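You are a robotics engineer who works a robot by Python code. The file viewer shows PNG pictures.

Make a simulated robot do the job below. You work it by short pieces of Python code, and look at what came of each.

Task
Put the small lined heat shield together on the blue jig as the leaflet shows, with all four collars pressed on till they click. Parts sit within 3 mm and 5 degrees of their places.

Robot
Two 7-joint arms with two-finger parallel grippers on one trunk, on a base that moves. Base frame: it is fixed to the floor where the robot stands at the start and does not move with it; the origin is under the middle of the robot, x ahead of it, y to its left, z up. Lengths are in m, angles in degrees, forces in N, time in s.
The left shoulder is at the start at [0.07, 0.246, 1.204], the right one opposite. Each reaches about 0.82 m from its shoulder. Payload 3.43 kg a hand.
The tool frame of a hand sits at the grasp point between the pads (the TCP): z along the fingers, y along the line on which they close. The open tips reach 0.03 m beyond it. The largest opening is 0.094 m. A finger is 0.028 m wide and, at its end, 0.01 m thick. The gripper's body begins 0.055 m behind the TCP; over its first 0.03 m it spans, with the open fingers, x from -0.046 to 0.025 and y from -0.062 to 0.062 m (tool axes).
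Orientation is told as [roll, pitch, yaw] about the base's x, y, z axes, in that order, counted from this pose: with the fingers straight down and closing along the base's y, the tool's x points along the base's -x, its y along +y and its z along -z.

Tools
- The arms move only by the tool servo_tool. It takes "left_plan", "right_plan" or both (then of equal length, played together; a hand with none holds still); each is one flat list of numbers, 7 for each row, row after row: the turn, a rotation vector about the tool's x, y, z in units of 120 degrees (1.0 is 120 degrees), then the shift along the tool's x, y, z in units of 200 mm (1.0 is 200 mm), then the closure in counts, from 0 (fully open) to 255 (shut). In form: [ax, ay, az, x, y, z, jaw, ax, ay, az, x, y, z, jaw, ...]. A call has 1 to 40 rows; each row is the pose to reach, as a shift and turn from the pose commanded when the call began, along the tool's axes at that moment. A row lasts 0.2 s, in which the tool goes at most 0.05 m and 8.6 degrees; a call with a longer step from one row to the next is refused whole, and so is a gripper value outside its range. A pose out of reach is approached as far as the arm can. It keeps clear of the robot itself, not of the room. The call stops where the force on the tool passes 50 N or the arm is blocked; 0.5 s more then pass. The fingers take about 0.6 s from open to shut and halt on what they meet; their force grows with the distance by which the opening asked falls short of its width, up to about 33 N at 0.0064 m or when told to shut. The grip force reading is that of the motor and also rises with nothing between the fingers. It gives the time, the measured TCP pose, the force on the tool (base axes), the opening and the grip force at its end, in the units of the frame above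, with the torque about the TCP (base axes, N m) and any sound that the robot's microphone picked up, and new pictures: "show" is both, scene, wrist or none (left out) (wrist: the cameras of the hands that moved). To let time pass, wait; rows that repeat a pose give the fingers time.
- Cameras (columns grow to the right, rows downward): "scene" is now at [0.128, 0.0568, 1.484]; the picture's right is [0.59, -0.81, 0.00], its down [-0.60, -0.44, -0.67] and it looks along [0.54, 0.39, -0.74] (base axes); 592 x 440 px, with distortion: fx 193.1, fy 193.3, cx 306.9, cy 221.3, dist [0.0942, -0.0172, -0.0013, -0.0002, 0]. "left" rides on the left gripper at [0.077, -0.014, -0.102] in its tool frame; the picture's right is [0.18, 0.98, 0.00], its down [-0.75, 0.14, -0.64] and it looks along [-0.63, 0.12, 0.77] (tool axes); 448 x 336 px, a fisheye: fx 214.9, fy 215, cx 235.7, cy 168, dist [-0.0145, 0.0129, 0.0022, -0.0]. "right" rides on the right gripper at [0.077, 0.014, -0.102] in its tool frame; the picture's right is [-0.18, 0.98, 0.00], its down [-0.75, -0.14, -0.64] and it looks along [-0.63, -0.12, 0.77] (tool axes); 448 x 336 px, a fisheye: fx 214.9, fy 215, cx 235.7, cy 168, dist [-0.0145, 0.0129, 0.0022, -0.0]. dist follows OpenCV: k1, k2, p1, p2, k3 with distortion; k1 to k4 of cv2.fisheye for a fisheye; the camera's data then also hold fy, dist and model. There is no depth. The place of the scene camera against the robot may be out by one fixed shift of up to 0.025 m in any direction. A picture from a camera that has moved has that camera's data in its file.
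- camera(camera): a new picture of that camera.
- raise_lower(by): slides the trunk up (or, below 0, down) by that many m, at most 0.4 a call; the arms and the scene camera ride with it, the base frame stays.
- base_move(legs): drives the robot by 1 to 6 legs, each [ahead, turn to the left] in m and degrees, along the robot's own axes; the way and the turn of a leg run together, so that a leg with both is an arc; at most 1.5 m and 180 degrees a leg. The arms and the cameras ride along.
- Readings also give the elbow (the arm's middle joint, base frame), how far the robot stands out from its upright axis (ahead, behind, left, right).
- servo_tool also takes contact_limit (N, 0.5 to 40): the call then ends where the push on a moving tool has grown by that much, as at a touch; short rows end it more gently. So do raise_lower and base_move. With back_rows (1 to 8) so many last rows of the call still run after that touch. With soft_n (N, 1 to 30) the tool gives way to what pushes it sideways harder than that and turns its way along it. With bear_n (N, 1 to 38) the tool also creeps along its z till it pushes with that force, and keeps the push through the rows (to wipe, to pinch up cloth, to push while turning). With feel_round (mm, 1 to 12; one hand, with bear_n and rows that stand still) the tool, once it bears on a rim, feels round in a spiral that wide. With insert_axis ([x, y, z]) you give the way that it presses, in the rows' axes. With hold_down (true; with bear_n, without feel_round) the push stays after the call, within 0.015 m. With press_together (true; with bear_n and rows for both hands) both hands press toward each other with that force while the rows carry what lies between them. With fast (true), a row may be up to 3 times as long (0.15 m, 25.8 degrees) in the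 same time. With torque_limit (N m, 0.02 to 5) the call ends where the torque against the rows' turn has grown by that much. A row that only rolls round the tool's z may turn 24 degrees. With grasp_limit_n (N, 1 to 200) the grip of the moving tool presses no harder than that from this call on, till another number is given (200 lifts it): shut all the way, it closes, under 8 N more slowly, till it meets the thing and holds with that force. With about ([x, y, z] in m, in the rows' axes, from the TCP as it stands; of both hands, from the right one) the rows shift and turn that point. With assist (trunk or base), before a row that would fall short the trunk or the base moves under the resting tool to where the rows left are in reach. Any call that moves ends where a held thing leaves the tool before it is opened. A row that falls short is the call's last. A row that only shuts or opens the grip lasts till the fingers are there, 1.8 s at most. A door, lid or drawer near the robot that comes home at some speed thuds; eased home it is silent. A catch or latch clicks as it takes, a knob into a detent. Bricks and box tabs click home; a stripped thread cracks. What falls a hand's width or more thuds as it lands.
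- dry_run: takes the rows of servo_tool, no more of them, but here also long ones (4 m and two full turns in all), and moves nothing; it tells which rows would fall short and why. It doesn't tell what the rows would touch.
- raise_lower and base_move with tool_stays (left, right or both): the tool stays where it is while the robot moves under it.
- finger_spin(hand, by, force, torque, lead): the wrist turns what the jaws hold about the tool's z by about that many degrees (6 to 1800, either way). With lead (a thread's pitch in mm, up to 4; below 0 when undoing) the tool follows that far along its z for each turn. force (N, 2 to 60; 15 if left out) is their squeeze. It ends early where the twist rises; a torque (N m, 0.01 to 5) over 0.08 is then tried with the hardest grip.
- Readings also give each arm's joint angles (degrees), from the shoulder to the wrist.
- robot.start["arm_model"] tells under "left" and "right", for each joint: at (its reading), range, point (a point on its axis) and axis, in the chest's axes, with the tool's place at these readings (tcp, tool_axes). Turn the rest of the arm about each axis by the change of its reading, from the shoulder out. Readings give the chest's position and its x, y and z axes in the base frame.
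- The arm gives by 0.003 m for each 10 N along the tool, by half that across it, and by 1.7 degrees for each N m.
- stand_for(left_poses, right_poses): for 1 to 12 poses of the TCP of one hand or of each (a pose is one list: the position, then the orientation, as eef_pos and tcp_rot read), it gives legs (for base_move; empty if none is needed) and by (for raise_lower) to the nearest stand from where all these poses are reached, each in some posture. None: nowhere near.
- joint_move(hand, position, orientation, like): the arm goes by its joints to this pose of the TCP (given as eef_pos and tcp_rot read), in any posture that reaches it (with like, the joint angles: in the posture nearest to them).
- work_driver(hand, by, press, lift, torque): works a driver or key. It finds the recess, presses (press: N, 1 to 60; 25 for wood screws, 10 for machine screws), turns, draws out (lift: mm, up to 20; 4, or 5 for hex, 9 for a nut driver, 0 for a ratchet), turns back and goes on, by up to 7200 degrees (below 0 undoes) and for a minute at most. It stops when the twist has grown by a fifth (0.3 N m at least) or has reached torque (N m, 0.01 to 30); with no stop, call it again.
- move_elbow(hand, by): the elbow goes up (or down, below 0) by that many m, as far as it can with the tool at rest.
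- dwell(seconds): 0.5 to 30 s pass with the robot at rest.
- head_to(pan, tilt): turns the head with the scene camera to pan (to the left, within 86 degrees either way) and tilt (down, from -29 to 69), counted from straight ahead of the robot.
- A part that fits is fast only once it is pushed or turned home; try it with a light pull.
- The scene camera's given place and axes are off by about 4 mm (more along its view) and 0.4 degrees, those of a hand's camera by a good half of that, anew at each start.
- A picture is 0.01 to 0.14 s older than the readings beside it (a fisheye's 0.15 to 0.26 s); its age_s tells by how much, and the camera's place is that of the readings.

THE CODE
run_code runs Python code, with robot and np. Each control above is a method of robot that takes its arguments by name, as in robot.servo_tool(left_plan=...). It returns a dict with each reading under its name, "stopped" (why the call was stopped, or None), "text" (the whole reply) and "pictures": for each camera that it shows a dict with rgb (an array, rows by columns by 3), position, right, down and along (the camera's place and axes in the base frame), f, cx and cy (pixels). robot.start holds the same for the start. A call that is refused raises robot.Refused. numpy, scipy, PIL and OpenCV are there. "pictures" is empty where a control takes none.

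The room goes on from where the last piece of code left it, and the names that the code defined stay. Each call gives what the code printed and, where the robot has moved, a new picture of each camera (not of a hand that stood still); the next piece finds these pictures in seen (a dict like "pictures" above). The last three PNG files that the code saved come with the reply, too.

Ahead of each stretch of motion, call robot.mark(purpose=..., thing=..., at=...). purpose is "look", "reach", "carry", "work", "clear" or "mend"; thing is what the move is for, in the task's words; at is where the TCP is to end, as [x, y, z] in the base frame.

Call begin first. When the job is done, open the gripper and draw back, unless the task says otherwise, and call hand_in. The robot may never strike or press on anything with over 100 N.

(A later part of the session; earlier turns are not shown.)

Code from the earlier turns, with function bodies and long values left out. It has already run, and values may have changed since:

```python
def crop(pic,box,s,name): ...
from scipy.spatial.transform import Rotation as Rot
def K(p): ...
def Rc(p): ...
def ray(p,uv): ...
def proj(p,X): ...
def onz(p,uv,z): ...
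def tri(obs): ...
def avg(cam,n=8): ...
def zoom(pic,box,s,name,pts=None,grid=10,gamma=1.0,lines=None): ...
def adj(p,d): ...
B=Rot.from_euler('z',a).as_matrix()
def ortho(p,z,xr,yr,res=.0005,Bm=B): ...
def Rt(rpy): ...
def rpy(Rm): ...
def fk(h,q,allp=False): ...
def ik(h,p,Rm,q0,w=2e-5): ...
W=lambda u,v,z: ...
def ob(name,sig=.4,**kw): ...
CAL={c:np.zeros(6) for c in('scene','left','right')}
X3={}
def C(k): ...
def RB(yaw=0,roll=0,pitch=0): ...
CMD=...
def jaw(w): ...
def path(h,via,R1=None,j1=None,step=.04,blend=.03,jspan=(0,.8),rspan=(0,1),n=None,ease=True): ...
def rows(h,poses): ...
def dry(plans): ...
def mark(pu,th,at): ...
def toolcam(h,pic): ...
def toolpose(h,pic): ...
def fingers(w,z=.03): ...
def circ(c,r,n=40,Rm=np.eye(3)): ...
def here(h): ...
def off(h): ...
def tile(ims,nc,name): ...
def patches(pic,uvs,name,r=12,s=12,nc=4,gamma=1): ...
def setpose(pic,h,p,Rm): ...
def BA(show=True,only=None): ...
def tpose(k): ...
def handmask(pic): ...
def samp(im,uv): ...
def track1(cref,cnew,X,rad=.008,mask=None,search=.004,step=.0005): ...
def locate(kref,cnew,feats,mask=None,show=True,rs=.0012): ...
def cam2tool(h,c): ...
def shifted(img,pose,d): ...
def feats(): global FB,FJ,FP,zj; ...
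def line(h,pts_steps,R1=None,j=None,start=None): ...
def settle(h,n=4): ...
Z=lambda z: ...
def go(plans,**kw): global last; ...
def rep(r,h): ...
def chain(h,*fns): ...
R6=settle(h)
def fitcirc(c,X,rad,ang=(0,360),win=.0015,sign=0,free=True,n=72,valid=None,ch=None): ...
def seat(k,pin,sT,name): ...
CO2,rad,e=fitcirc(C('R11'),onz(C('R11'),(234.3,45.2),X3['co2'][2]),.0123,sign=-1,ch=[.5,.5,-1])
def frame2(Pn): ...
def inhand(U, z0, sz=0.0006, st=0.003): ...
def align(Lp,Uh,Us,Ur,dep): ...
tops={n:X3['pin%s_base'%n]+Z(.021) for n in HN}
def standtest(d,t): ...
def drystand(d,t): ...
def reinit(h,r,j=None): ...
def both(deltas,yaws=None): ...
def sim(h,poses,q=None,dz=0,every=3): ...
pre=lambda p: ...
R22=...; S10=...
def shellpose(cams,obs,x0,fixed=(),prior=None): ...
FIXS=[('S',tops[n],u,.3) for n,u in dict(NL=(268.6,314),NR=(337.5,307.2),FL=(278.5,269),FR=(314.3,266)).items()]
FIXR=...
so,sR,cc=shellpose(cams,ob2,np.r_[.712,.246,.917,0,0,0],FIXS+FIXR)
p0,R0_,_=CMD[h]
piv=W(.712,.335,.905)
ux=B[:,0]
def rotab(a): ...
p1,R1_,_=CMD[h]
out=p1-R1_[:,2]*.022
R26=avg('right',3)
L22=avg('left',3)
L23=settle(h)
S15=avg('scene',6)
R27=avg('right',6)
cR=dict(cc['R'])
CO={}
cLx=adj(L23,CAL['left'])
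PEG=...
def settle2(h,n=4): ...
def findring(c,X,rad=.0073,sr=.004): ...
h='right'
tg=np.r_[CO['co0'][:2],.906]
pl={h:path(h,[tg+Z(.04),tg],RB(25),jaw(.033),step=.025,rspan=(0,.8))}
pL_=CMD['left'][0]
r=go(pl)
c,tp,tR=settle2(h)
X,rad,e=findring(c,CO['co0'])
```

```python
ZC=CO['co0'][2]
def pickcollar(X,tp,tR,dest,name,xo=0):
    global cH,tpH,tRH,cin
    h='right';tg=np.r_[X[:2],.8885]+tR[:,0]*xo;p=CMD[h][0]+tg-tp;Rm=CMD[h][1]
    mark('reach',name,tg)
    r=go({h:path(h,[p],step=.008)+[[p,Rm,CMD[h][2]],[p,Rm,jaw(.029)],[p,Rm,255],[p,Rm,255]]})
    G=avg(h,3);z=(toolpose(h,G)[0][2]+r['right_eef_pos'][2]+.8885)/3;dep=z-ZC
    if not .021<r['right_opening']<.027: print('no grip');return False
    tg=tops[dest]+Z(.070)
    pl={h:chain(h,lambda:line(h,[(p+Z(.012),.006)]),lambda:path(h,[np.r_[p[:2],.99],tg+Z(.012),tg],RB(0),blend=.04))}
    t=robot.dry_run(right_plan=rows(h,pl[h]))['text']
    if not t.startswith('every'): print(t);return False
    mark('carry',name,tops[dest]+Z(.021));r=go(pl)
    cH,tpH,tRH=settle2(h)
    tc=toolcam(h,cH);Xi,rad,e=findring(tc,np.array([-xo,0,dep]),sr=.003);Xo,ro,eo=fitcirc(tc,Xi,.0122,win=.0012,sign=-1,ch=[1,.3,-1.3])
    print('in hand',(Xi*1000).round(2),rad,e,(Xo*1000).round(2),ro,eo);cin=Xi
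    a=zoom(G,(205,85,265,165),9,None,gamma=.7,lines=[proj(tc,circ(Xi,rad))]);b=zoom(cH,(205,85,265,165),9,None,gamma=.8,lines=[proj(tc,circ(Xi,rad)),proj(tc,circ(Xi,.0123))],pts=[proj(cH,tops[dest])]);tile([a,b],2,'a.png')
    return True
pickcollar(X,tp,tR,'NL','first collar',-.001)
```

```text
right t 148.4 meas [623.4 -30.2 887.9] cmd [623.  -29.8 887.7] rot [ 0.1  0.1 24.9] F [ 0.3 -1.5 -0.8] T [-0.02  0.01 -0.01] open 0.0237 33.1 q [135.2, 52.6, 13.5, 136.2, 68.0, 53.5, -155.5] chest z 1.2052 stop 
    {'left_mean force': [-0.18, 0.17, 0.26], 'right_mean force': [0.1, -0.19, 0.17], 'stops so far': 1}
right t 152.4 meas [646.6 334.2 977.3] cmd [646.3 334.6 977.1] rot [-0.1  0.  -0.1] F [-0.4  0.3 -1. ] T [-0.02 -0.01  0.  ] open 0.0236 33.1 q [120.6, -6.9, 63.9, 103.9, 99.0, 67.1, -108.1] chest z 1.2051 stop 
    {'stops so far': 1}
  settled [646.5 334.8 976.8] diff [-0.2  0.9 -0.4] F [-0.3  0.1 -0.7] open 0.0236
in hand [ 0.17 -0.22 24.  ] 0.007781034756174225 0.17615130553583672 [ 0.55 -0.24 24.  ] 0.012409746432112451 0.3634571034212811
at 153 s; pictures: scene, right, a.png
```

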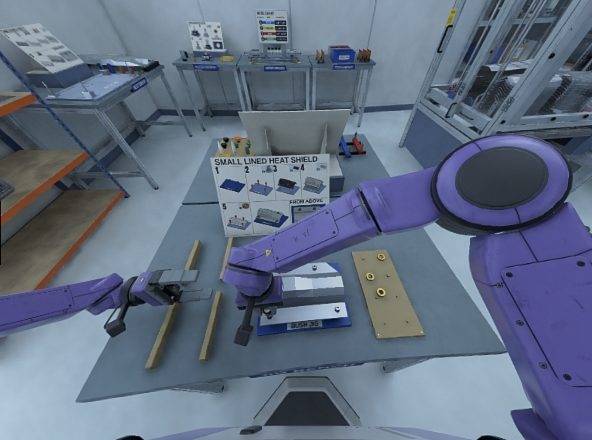

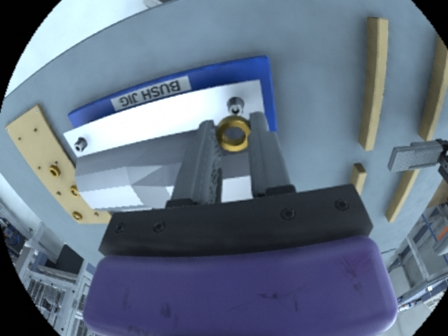

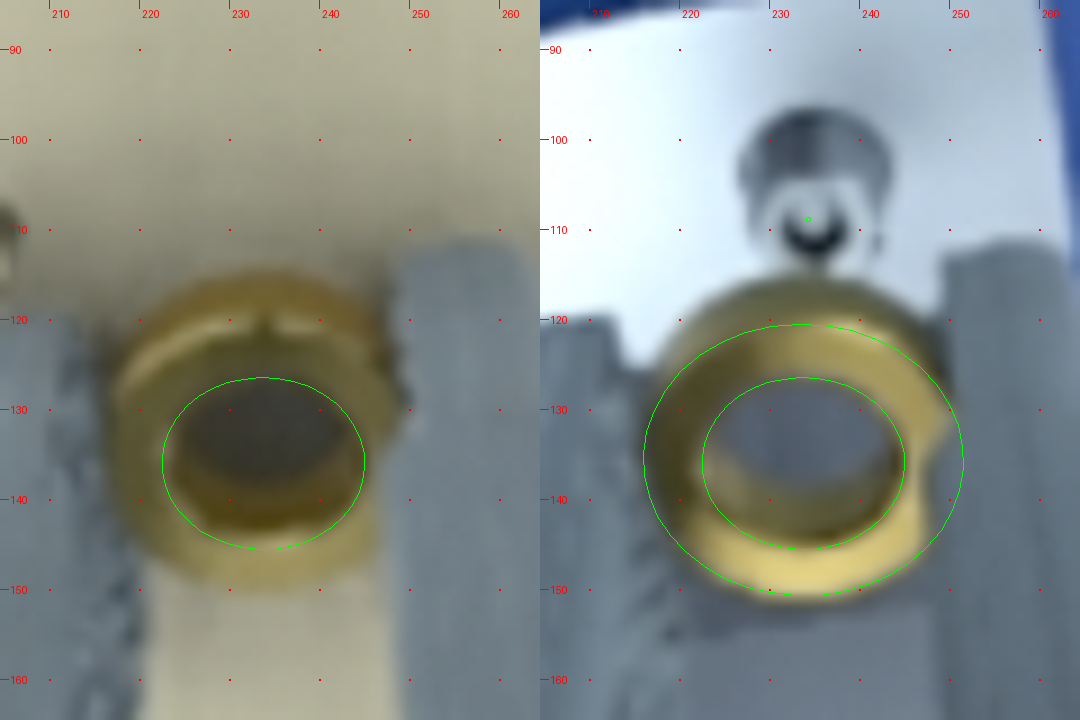

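```python
def extra(r): print([l for l in r['text'].split('\n') if not l.startswith(('left','right','chest','head','trunk','robot','stands','time','stops so'))])
def oncollar(uv,name,lim=8,over=.003):
    global pseat
    h='right';X=onz(cH,uv,tops['NL'][2]);bot=tpH+tRH@np.array([cin[0]+.0002,-.0002,cin[2]+.008]);d=X-bot;print('sleeve',X@B*1000,'move',d@B*1000)
    p=CMD[h][0]+d;pseat=p-Z(.0116)
    mark('carry',name,tpH+d-Z(.0116))
    r=go({h:line(h,[(p+Z(.013),.005),(p+Z(.003),.005),(p-Z(.0116+over),.002)])},contact_limit=lim);extra(r)
    print('collar bottom',(r['right_eef_pos'][2]-cin[2]-.008)*1000)
    return r
r=oncollar((235,109.6),'first collar')
Rn=avg('right',3);Ln=avg('left',4)
tile([zoom(Rn,(205,95,265,165),9,None,gamma=.8),zoom(Ln,(275,15,335,85),9,None)],2,'a.png')
```

```text
sleeve [647.09827837 335.04133869 907.13251432] move [  0.96727084   0.48237371 -37.67996692]
right t 156.4 meas [649.3 333.7 928.3] cmd [647.3 335.1 924.9] rot [ 0.2  0.  -0.2] F [ 1.9 -0.7  7. ] T [ 0.09  0.02 -0.01] open 0.0236 32.8 q [115.1, -10.0, 59.5, 101.8, 95.3, 62.2, -104.4] chest z 1.2052 stop 
    {'heard': 'snap', 'stops so far': 1}
['heard: snap']
collar bottom 896.3036462737847
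at 156 s; pictures: scene, right, a.png
```

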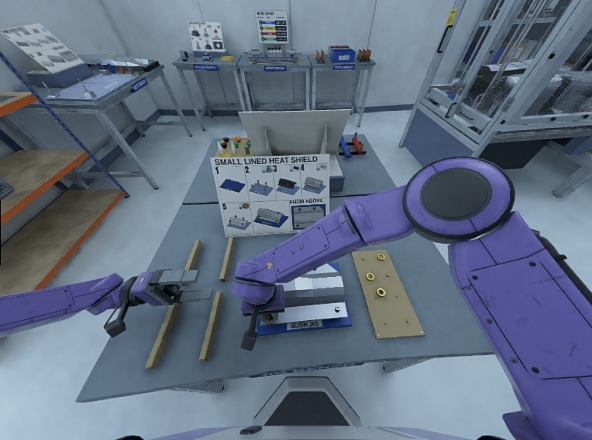

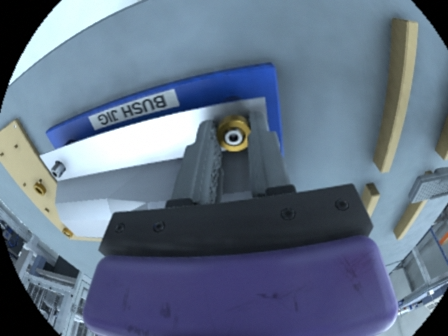

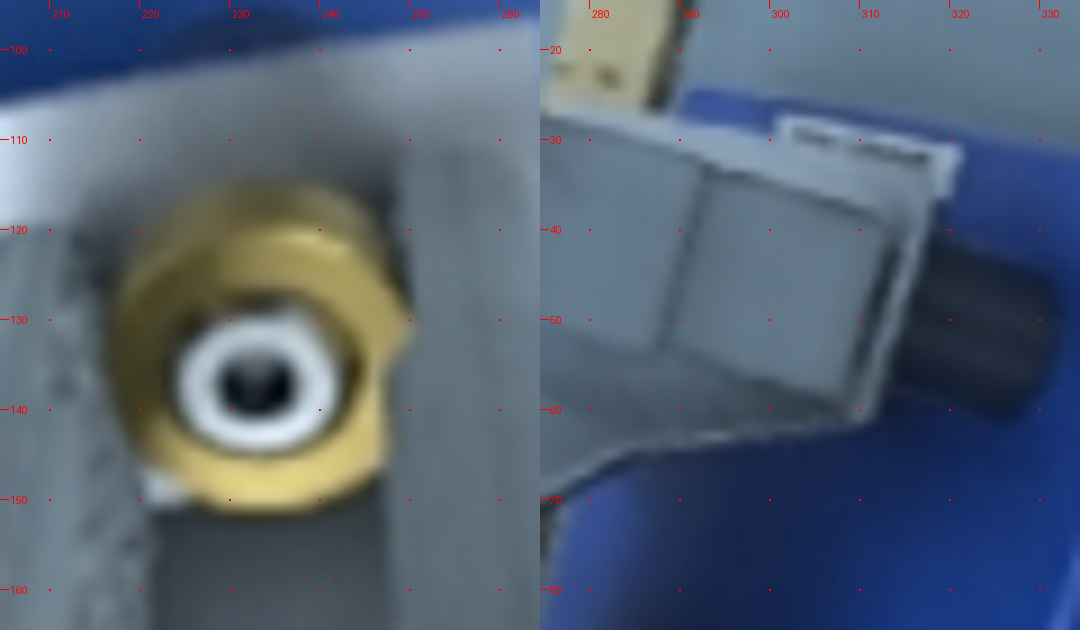

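```python
def pull(name,up=.003):
    h='right';p=CMD[h][0].copy();q=np.r_[p[:2],pseat[2]+up];R0p=avg(h,2);L0p=avg('left',3)
    mark('work',name,q)
    r=go({h:line(h,[(q,.002)])+[[q]+CMD[h][1:]]*2});extra(r)
    Rn=avg(h,3);Ln=avg('left',3)
    tile([zoom(x,(200,85,270,165),7,None,gamma=.8) for x in(R0p,Rn)]+[zoom(x,(255,15,335,150),4,None) for x in(L0p,Ln)],2,'a.png')
    return r
r=pull('first collar')
```

```text
right t 157.4 meas [648.  335.6 928.9] cmd [647.3 335.1 930.9] rot [-0.1  0.  -0. ] F [-1.1 -0.5 -0.6] T [ 0.01 -0.03  0.01] open 0.0236 33.2 q [115.3, -10.0, 59.7, 101.7, 95.4, 62.7, -104.7] chest z 1.205 stop 
    {'left_mean force': [0.14, -0.15, -0.08], 'right_mean force': [-0.1, -0.61, -1.38], 'stops so far': 1}
[]
at 157 s; pictures: scene, a.png
```

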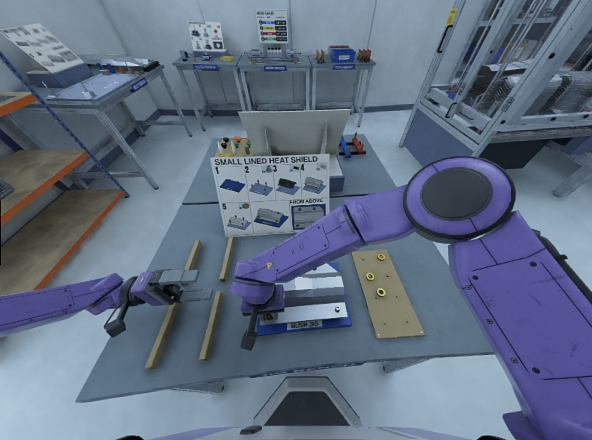

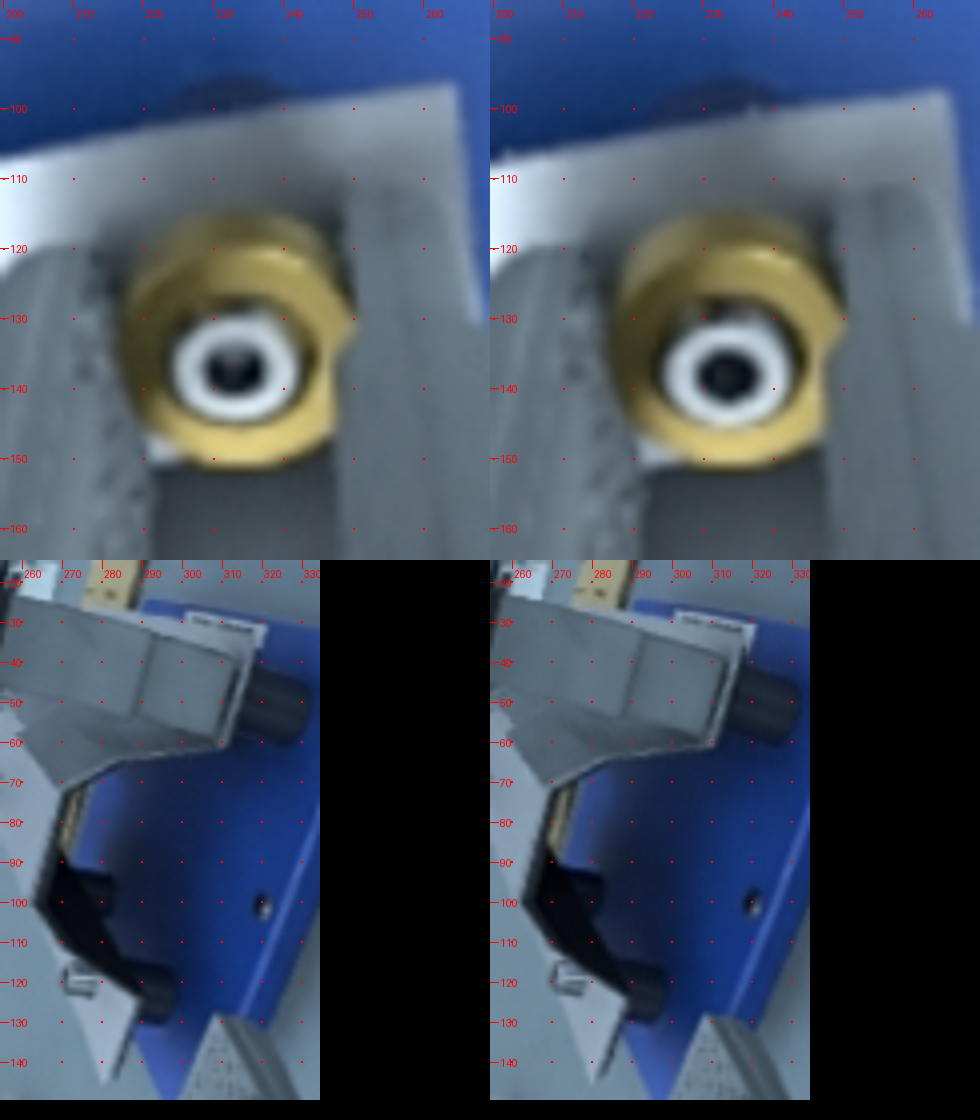

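```python
def nextcollar(n,yaw,prev,name):
    h='right';p=np.r_[CMD[h][0][:2],pseat[2]];Rm=CMD[h][1]
    mark('clear',prev,p+Z(.05))
    go({h:[[p,Rm,255],[p,Rm,jaw(.032)]]})
    tg=np.r_[CO[n][:2],.906]
    pl={h:path(h,[np.r_[p[:2],.992],np.r_[tg[:2],.975],tg],RB(yaw),jaw(.032),blend=.03,rspan=(.15,.85))}
    t=robot.dry_run(right_plan=rows(h,pl[h]))['text']
    if not t.startswith('every'): print(t);return
    mark('reach',name,np.r_[tg[:2],.8885]);r=go(pl)
    c,tp,tR=settle2(h);X,rad,e=findring(c,CO[n]);print('collar',X@B*1000,(X-CO[n])@B*1000,rad,e)
    tile([zoom(c,(185,75,285,165),6,None,lines=[proj(c,circ(X,rad)),proj(c,circ(X,.0123))]),zoom(avg('left',4),(255,15,335,150),6,None)],2,'b.png')
    return X,tp,tR,(np.linalg.norm(X-CO[n])<.003 and .0068<rad<.008 and e<.5)
X,tp,tR,ok=nextcollar('co1',-22,'first collar','second collar')
if ok: pickcollar(X,tp,tR,'NR','second collar',-.0005)
```

```text
right t 158.2 meas [647.6 334.6 927.2] cmd [647.3 335.1 927.9] rot [-0.1  0.  -0. ] F [-0.  -0.2  0.1] T [ 0.    0.   -0.01] open 0.0316 0.1 q [115.0, -10.0, 59.4, 101.8, 95.3, 62.4, -104.6] chest z 1.2051 stop 
    {'stops so far': 1}
right t 161.9 meas [696.9  -9.1 905.5] cmd [696.6  -9.2 906. ] rot [  0.   -0.1 -21.9] F [ 0.2 -0.5 -0.4] T [-0.02  0.01 -0.01] open 0.0316 0.0 q [128.8, 43.9, 26.1, 123.9, 82.0, 55.6, -116.2] chest z 1.205 stop 
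    {'stops so far': 1}
  settled [696.8  -8.6 906.3] diff [-0.7  0.5  1.6] F [-0.5 -0.1 -0. ] open 0.0316
collar [698.02909275  -9.50638654 864.15641458] [ 1.43405962 -0.3175155   0.        ] 0.007719834038717536 0.18923779043306646
right t 164.6 meas [698.4 -11.8 886.6] cmd [698.3 -10.2 888.2] rot [  0.1  -0.1 -21.9] F [-0.7  0.   0.2] T [ 0.05 -0.02  0.01] open 0.0242 33.2 q [125.4, 43.1, 26.1, 122.1, 80.6, 53.4, -114.8] chest z 1.205 stop 
    {'left_mean force': [0.04, 0.06, -0.02], 'right_mean force': [0.03, -0.27, 0.5], 'stops so far': 1}
right t 167.5 meas [647.2 145.2 975.9] cmd [646.4 145.3 977.2] rot [-0.   0.1  0.1] F [-0.1 -0.1 -0.8] T [-0.   -0.01  0.  ] open 0.0242 33.0 q [130.3, 24.9, 47.8, 130.8, 91.6, 60.8, -115.7] chest z 1.205 stop 
    {'stops so far': 1}
  settled [646.5 145.2 976. ] diff [-1.7 -0.4  0.3] F [ 0.1 -0.2 -0.3] open 0.0242
in hand [ 1.23 -0.18 23.36] 0.007894026596427272 0.2443366160485843 [ 1.67 -0.31 23.36] 0.012219852070016886 0.323137330945174
at 168 s; pictures: scene, right, b.png, a.png
```

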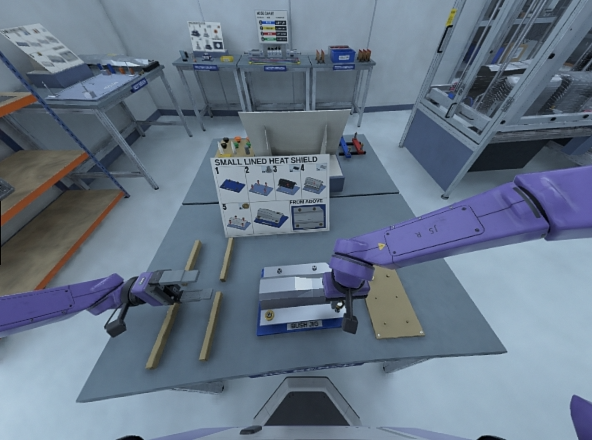

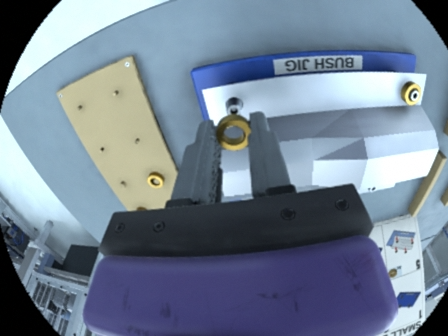

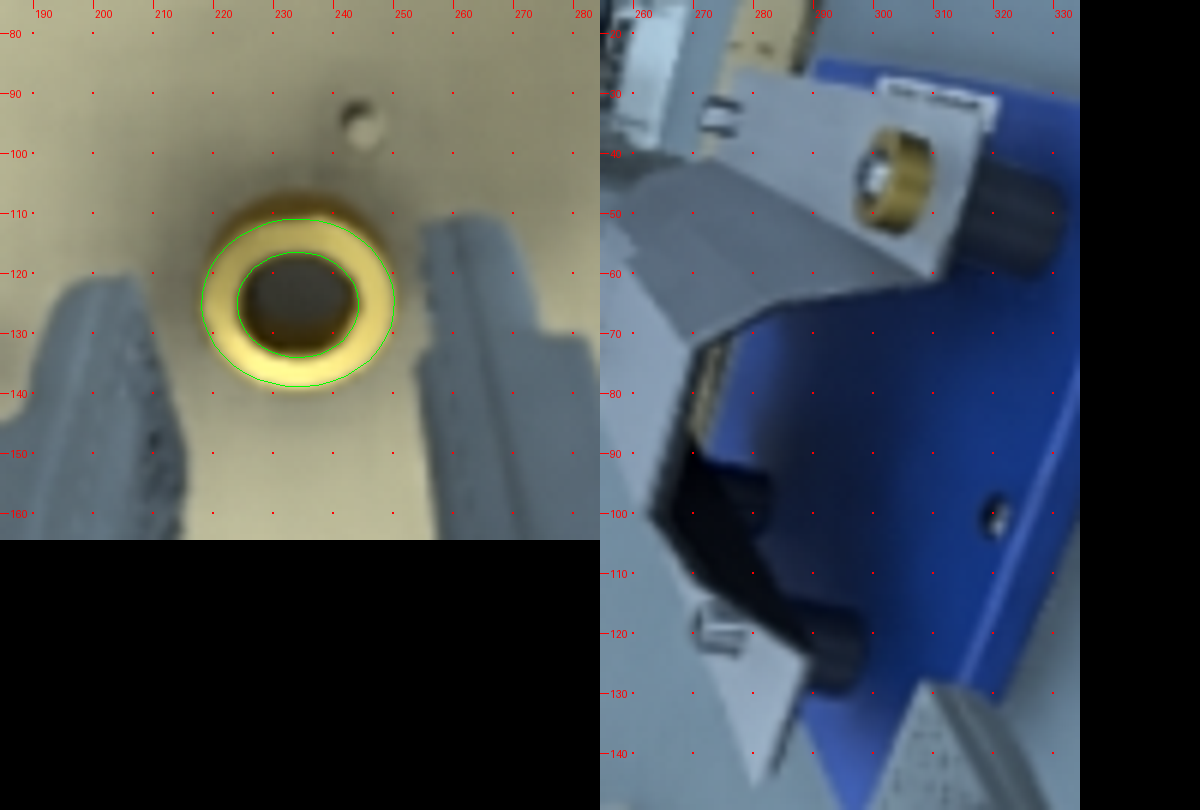

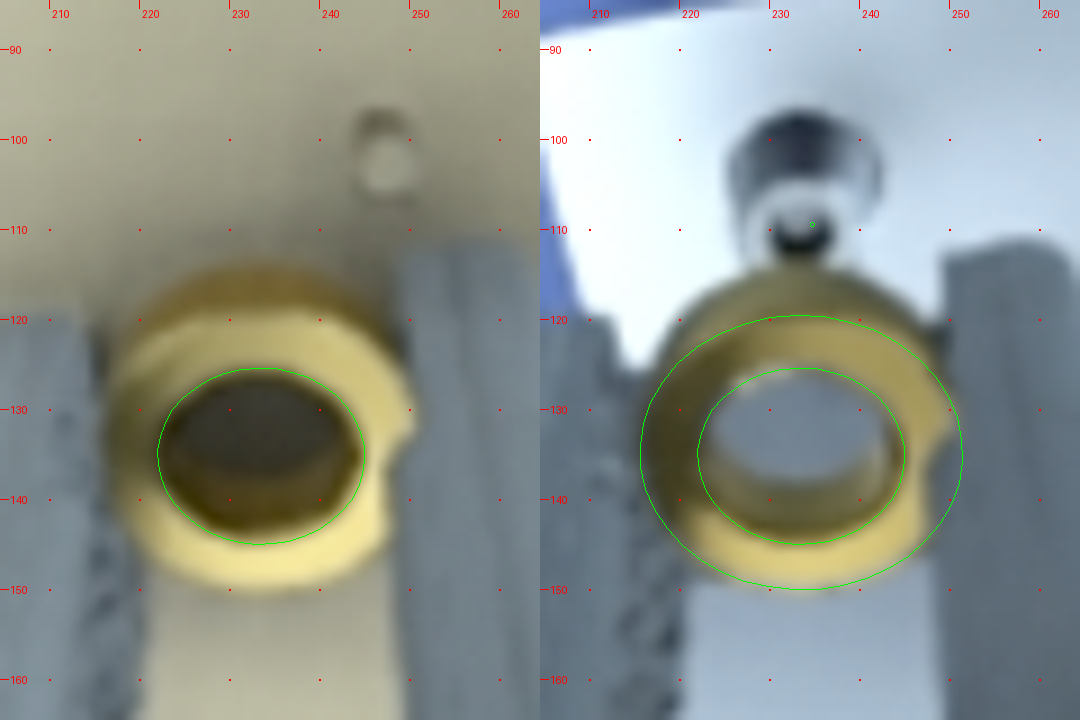

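```python
r=oncollar((233.5,109.5),'second collar',lim=12,over=.004)
if 'heard' in r: r=pull('second collar',.0035)
else: zoom(avg('right',3),(205,95,265,165),9,'a.png',gamma=.8)
```

```text
sleeve [646.32404981 144.14508029 907.13251432] move [  1.30700683  -0.74008892 -37.53974115]
right t 171.9 meas [648.7 144.9 927.9] cmd [647.7 144.6 924. ] rot [ 0.  -0.1  0.1] F [ 0.3  0.3 13.1] T [0.08 0.03 0.02] open 0.0242 32.8 q [124.3, 21.1, 43.6, 128.6, 85.4, 54.4, -109.4] chest z 1.2046 stop 
    {'heard': 'snap', 'stops so far': 1}
['heard: snap']
collar bottom 896.5430498801038
right t 173.2 meas [649.1 144.7 931.2] cmd [647.7 144.6 931.5] rot [-0.2  0.   0.1] F [ 0.1  1.4 -0.8] T [-0.02  0.01 -0.02] open 0.0242 33.0 q [124.7, 21.1, 43.9, 128.7, 85.9, 54.9, -109.8] chest z 1.2045 stop 
    {'left_mean force': [-0.06, 0.18, -0.55], 'right_mean force': [-0.08, 0.65, -1.46], 'stops so far': 1}
[]
at 173 s; pictures: scene, right, a.png
```

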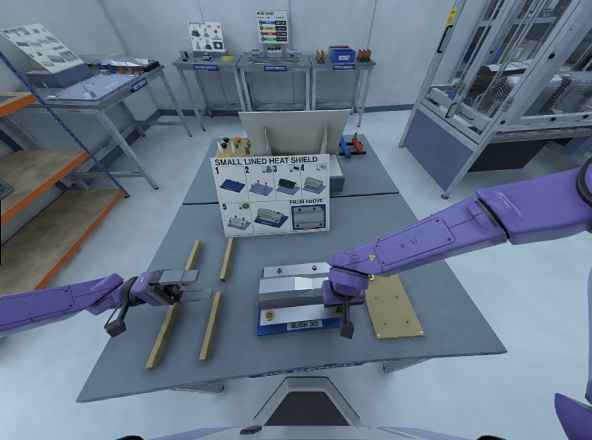

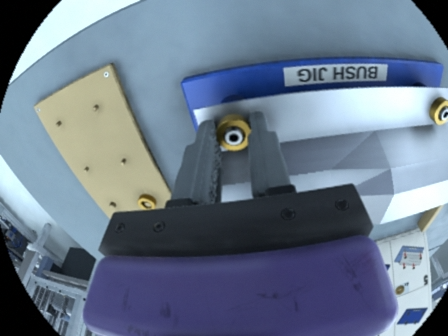

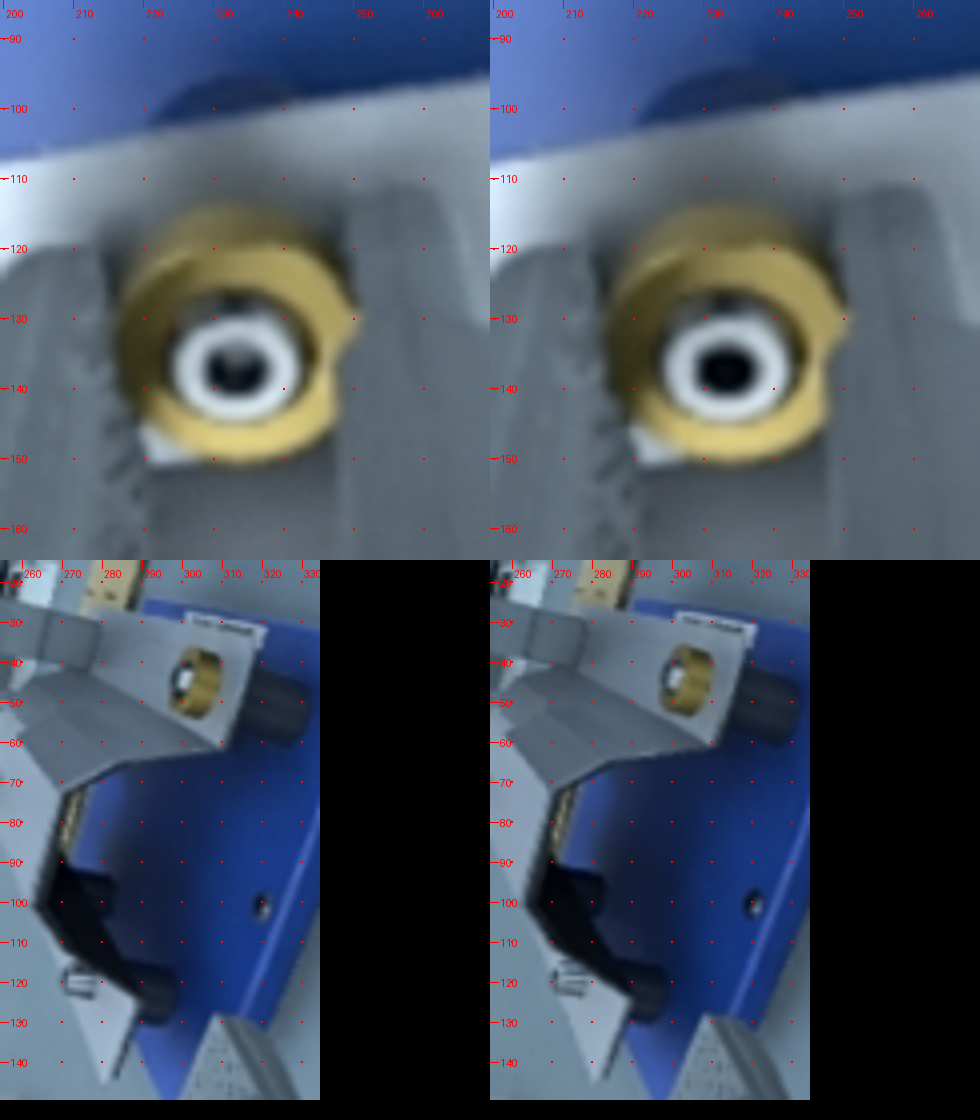

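```python
X,tp,tR,ok=nextcollar('co2',0,'second collar','third collar')
if ok: pickcollar(X,tp,tR,'FL','third collar',0)
```

```text
right t 173.9 meas [649.6 142.8 927.5] cmd [647.7 144.6 928. ] rot [-0.1  0.   0.1] F [-0.   0.8  0.2] T [0.02 0.01 0.02] open 0.0319 0.0 q [124.3, 21.1, 43.6, 128.6, 85.5, 54.6, -109.6] chest z 1.2046 stop 
    {'stops so far': 1}
right t 176.5 meas [752.2   6.9 905.6] cmd [749.9   7.9 906. ] rot [-0.2  0.1  0.1] F [0.4 0.  0.1] T [-0.02  0.   -0.02] open 0.0319 0.0 q [121.9, 37.0, 32.8, 111.7, 89.5, 57.1, -144.3] chest z 1.2045 stop 
    {'stops so far': 1}
  settled [751.1   7.7 906.2] diff [-1.9  1.2  1.4] F [-0.2 -0.3  0.2] open 0.0319
collar [751.55697512   8.07725355 864.26693907] [1.61937031 0.13100563 0.        ] 0.007615454735226654 0.18051528324026825
right t 178.7 meas [750.2   8.4 887.3] cmd [750.4   8.4 888.3] rot [-0.1  0.   0.1] F [0.4 0.4 1.1] T [-0.02  0.01  0.01] open 0.0235 32.9 q [119.2, 36.2, 32.6, 110.7, 88.2, 55.0, -142.4] chest z 1.2044 stop 
    {'left_mean force': [-0.25, 0.01, -0.27], 'right_mean force': [0.13, 0.07, 0.22], 'stops so far': 1}
right t 182.3 meas [779.5 308.9 976.1] cmd [778.2 309.9 977.1] rot [-0.1  0.   0.1] F [ 0.6  0.6 -0.5] T [ 0.02 -0.02  0.01] open 0.0235 32.7 q [114.6, -6.7, 56.8, 81.0, 103.5, 73.3, -134.1] chest z 1.2042 stop 
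    {'stops so far': 1}
  settled [779.  309.6 976.1] diff [-0.5  0.5 -0.9] F [-0.   0.2 -0.2] open 0.0235
in hand [-0.89 -0.48 24.04] 0.00820202659572386 0.1525268921322427 [-0.98 -0.44 24.04] 0.012086015339362804 0.3265031818541398
at 183 s; pictures: scene, right, b.png, a.png
```

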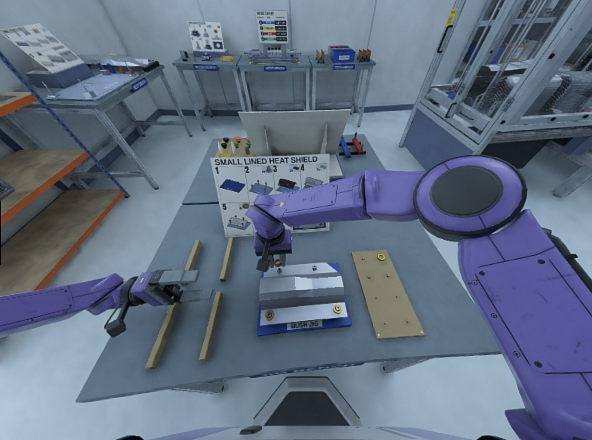

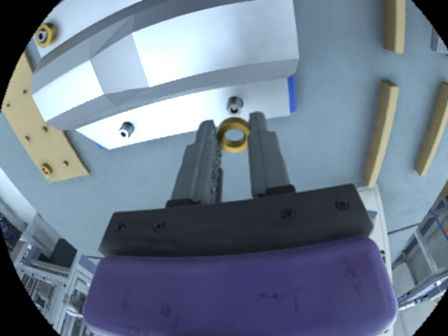

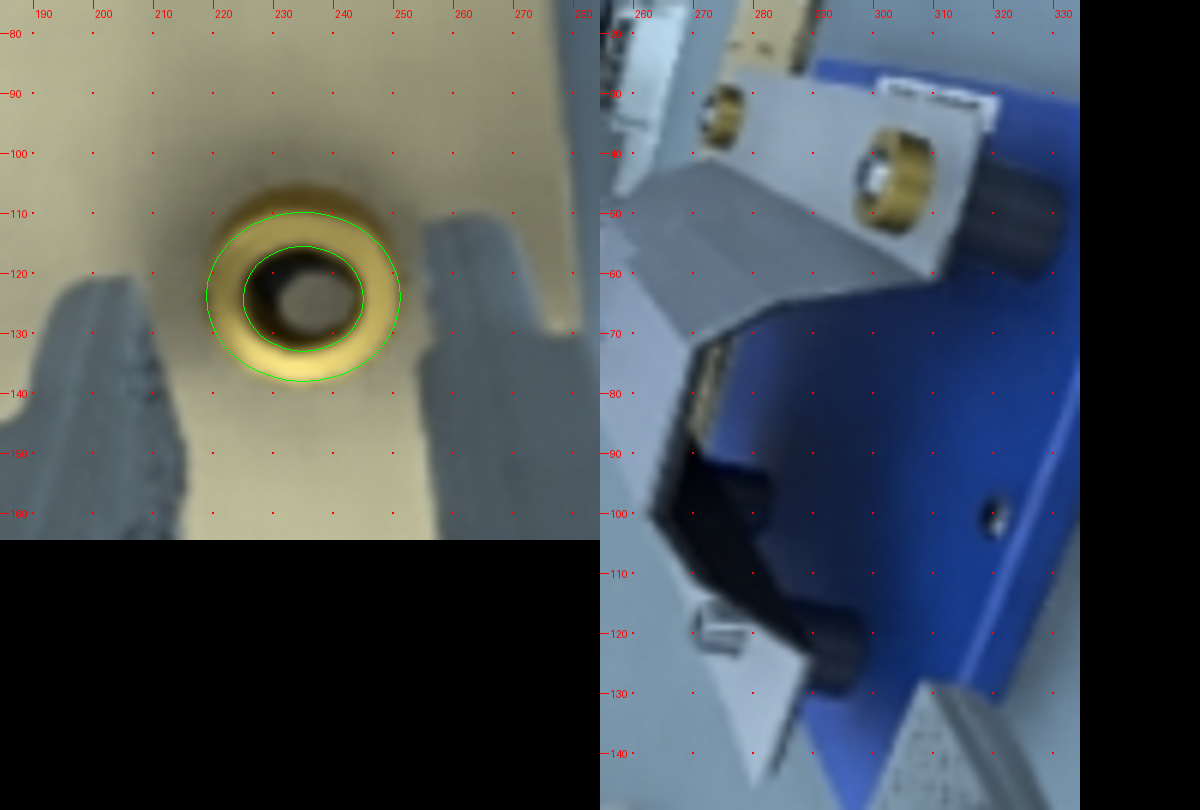

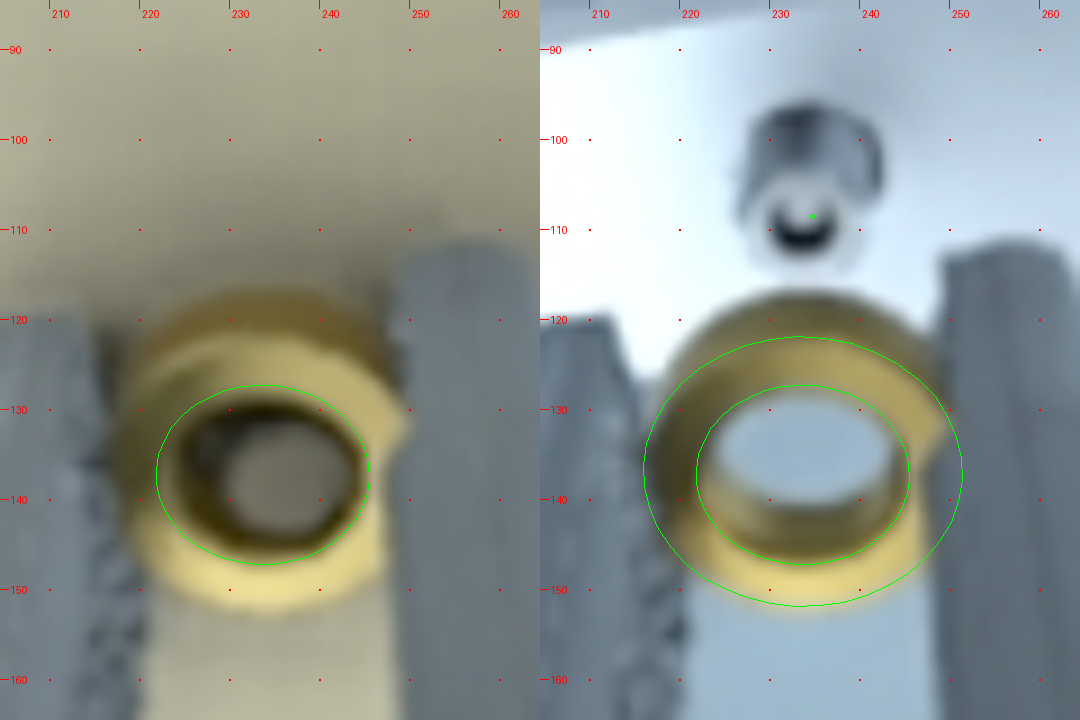

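```python
cin[0]-=.0003
r=oncollar((233.7,109.1),'third collar',lim=14,over=.004)
if 'heard' in r: r=pull('third collar',.0035)
else: zoom(avg('right',3),(205,95,265,165),9,'a.png',gamma=.8)
```

```text
sleeve [778.57003676 308.85927711 907.13251432] move [ -1.3986341   -0.51268618 -36.88792956]
right t 186.7 meas [778.3 310.2 928. ] cmd [776.8 309.4 924.6] rot [-0.  -0.2  0.1] F [3.1 0.6 9.7] T [-0.    0.03  0.  ] open 0.0235 32.9 q [108.9, -8.3, 54.2, 79.3, 100.8, 68.8, -131.1] chest z 1.2041 stop 
    {'heard': 'snap', 'stops so far': 1}
['heard: snap']
collar bottom 895.9621177549902
right t 188.0 meas [777.5 308.8 930.5] cmd [776.8 309.4 932.1] rot [-0.1 -0.2  0.1] F [ 2.6  0.9 -2.4] T [ 0.06 -0.11  0.01] open 0.0235 32.9 q [109.4, -8.1, 54.5, 79.9, 100.8, 69.0, -131.0] chest z 1.2042 stop 
    {'left_mean force': [-0.29, 0.08, -0.08], 'right_mean force': [2.36, 1.45, -2.46], 'stops so far': 1}
[]
at 188 s; pictures: scene, right, a.png
```

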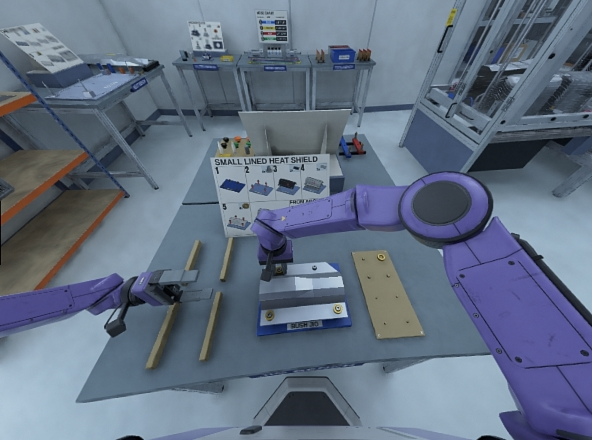

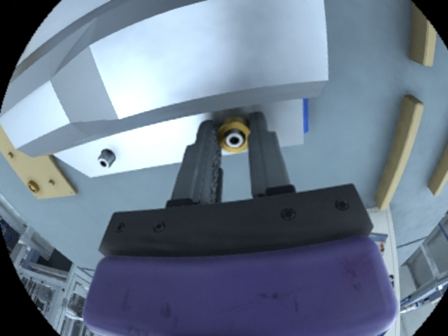

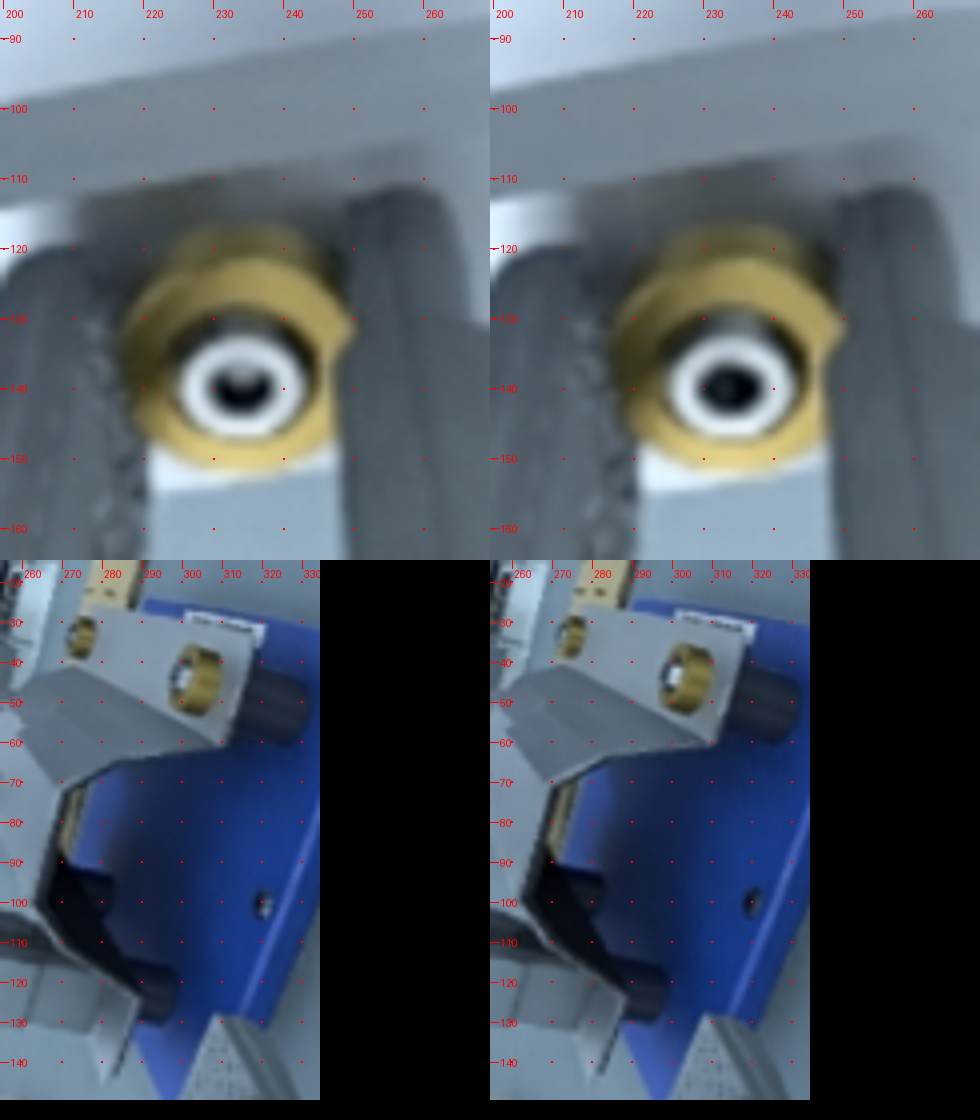

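```python
pseat=pseat-Z(.001)
res=nextcollar('co3',-10,'third collar','fourth collar')
if res and res[3]: pickcollar(*res[:3],'FR','fourth collar',0)
```

```text
right t 189.2 meas [777.4 309.2 927.3] cmd [776.8 309.4 927.6] rot [-0.1 -0.2  0.1] F [-0.3 -0.3 -0.6] T [-0.01 -0.03 -0.02] open 0.0313 0.1 q [109.6, -8.7, 53.4, 79.7, 102.1, 67.9, -131.0] chest z 1.204 stop 
    {'stops so far': 1}
right t 192.9 meas [821.9 -57.7 905.7] cmd [821.5 -55.9 906. ] rot [ 0.2  0.  -9.7] F [-0.5  0.9 -0.5] T [ 0.03 -0.02 -0.02] open 0.0313 0.0 q [115.8, 38.5, 35.2, 93.1, 96.0, 62.3, -155.2] chest z 1.2036 stop 
    {'stops so far': 1}
  settled [822.  -57.6 905.1] diff [ 0.1 -0.1 -1.1] F [-0.   0.   0.2] open 0.0313
collar [822.88773751 -57.11648669 864.15044176] [ 1.40450943 -1.25351311  0.        ] 0.007605063542605896 0.14450641841391926
right t 195.3 meas [823.  -58.3 888.5] cmd [822.4 -55.4 889.4] rot [ 0.2  0.  -9.7] F [-0.5 -0.3  0.1] T [-0.04 -0.03 -0.03] open 0.0235 32.7 q [113.8, 37.2, 34.4, 91.8, 96.9, 59.7, -154.5] chest z 1.2036 stop 
    {'left_mean force': [-0.02, 0.05, 0.06], 'right_mean force': [0.08, 0.21, -0.02], 'stops so far': 1}
right t 198.8 meas [778.3 195.5 976.9] cmd [778.  194.6 977.1] rot [-0.3  0.  -0.1] F [-0.3  0.4 -0.9] T [ 0.02 -0.    0.  ] open 0.0235 32.9 q [120.3, 11.3, 50.8, 98.0, 101.4, 67.9, -136.4] chest z 1.2037 stop 
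    {'stops so far': 1}
  settled [778.1 194.6 977.1] diff [-0.5 -1.8  0.6] F [ 0.1 -0.  -0.2] open 0.0235
in hand [-0.66 -0.5  24.54] 0.008247063868176294 0.11407463004080419 [-0.67 -0.47 24.54] 0.01224449505731355 0.37340733330767034
at 199 s; pictures: scene, right, b.png, a.png
```

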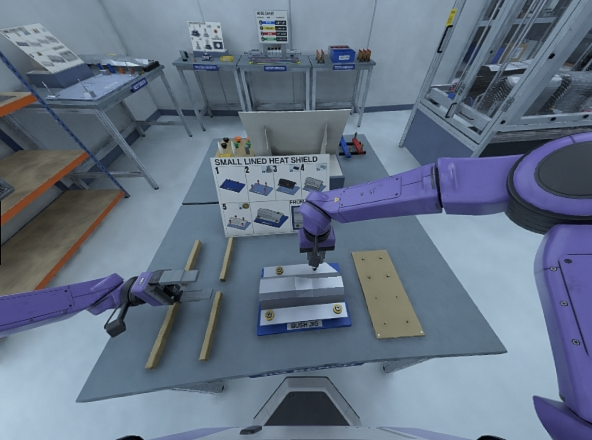

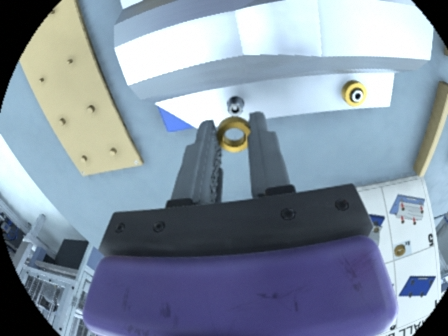

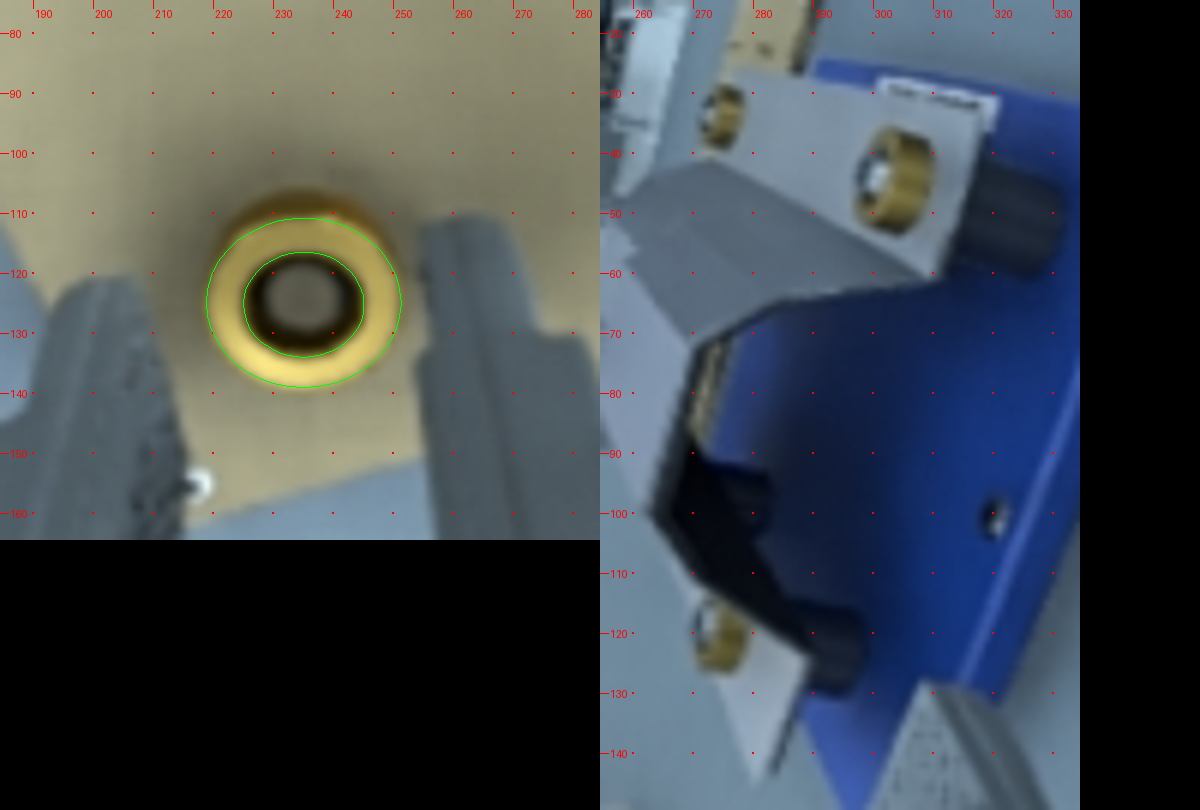

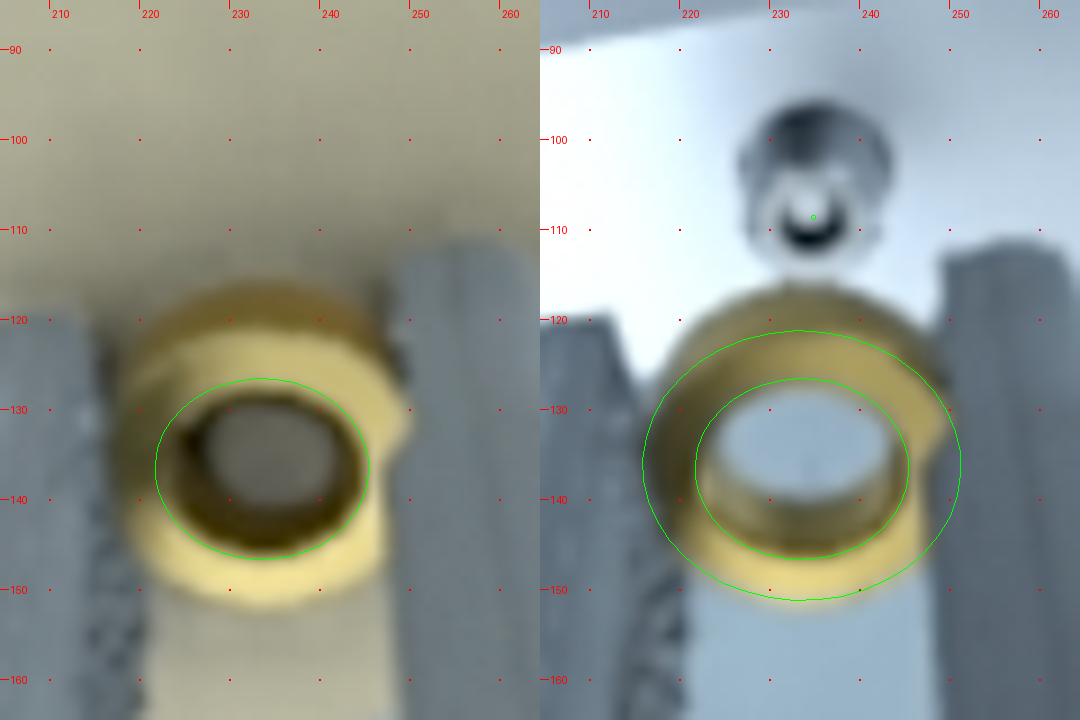

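```python
r=oncollar((234.9,108.6),'fourth collar',lim=14,over=.004)
if 'heard' in r: r=pull('fourth collar',.003)
else: zoom(avg('right',3),(205,95,265,165),9,'a.png',gamma=.8)
```

```text
sleeve [777.95432639 194.68631372 907.13251432] move [ -0.65229869   0.44965432 -37.41582528]
right t 203.1 meas [777.9 194.2 929.2] cmd [777.3 195.1 924.1] rot [-0.1 -0.2  0. ] F [-0.3 -2.2 11.3] T [ 0.03  0.04 -0.02] open 0.0235 32.5 q [114.3, 9.4, 48.6, 96.1, 98.2, 62.8, -132.8] chest z 1.2029 stop 
    {'heard': 'snap', 'stops so far': 1}
['heard: snap']
collar bottom 896.6551692846652
right t 204.4 meas [778.2 196.  929.9] cmd [777.3 195.1 931.1] rot [-0.2 -0.1  0. ] F [ 1.5 -0.4 -2.1] T [-0.03 -0.08  0.01] open 0.0235 32.5 q [114.7, 9.5, 48.7, 96.5, 98.2, 63.1, -132.6] chest z 1.2043 stop 
    {'left_mean force': [0.06, -0.12, 0.1], 'right_mean force': [1.76, -0.14, -2.47], 'stops so far': 1}
[]
at 204 s; pictures: scene, right, a.png
```

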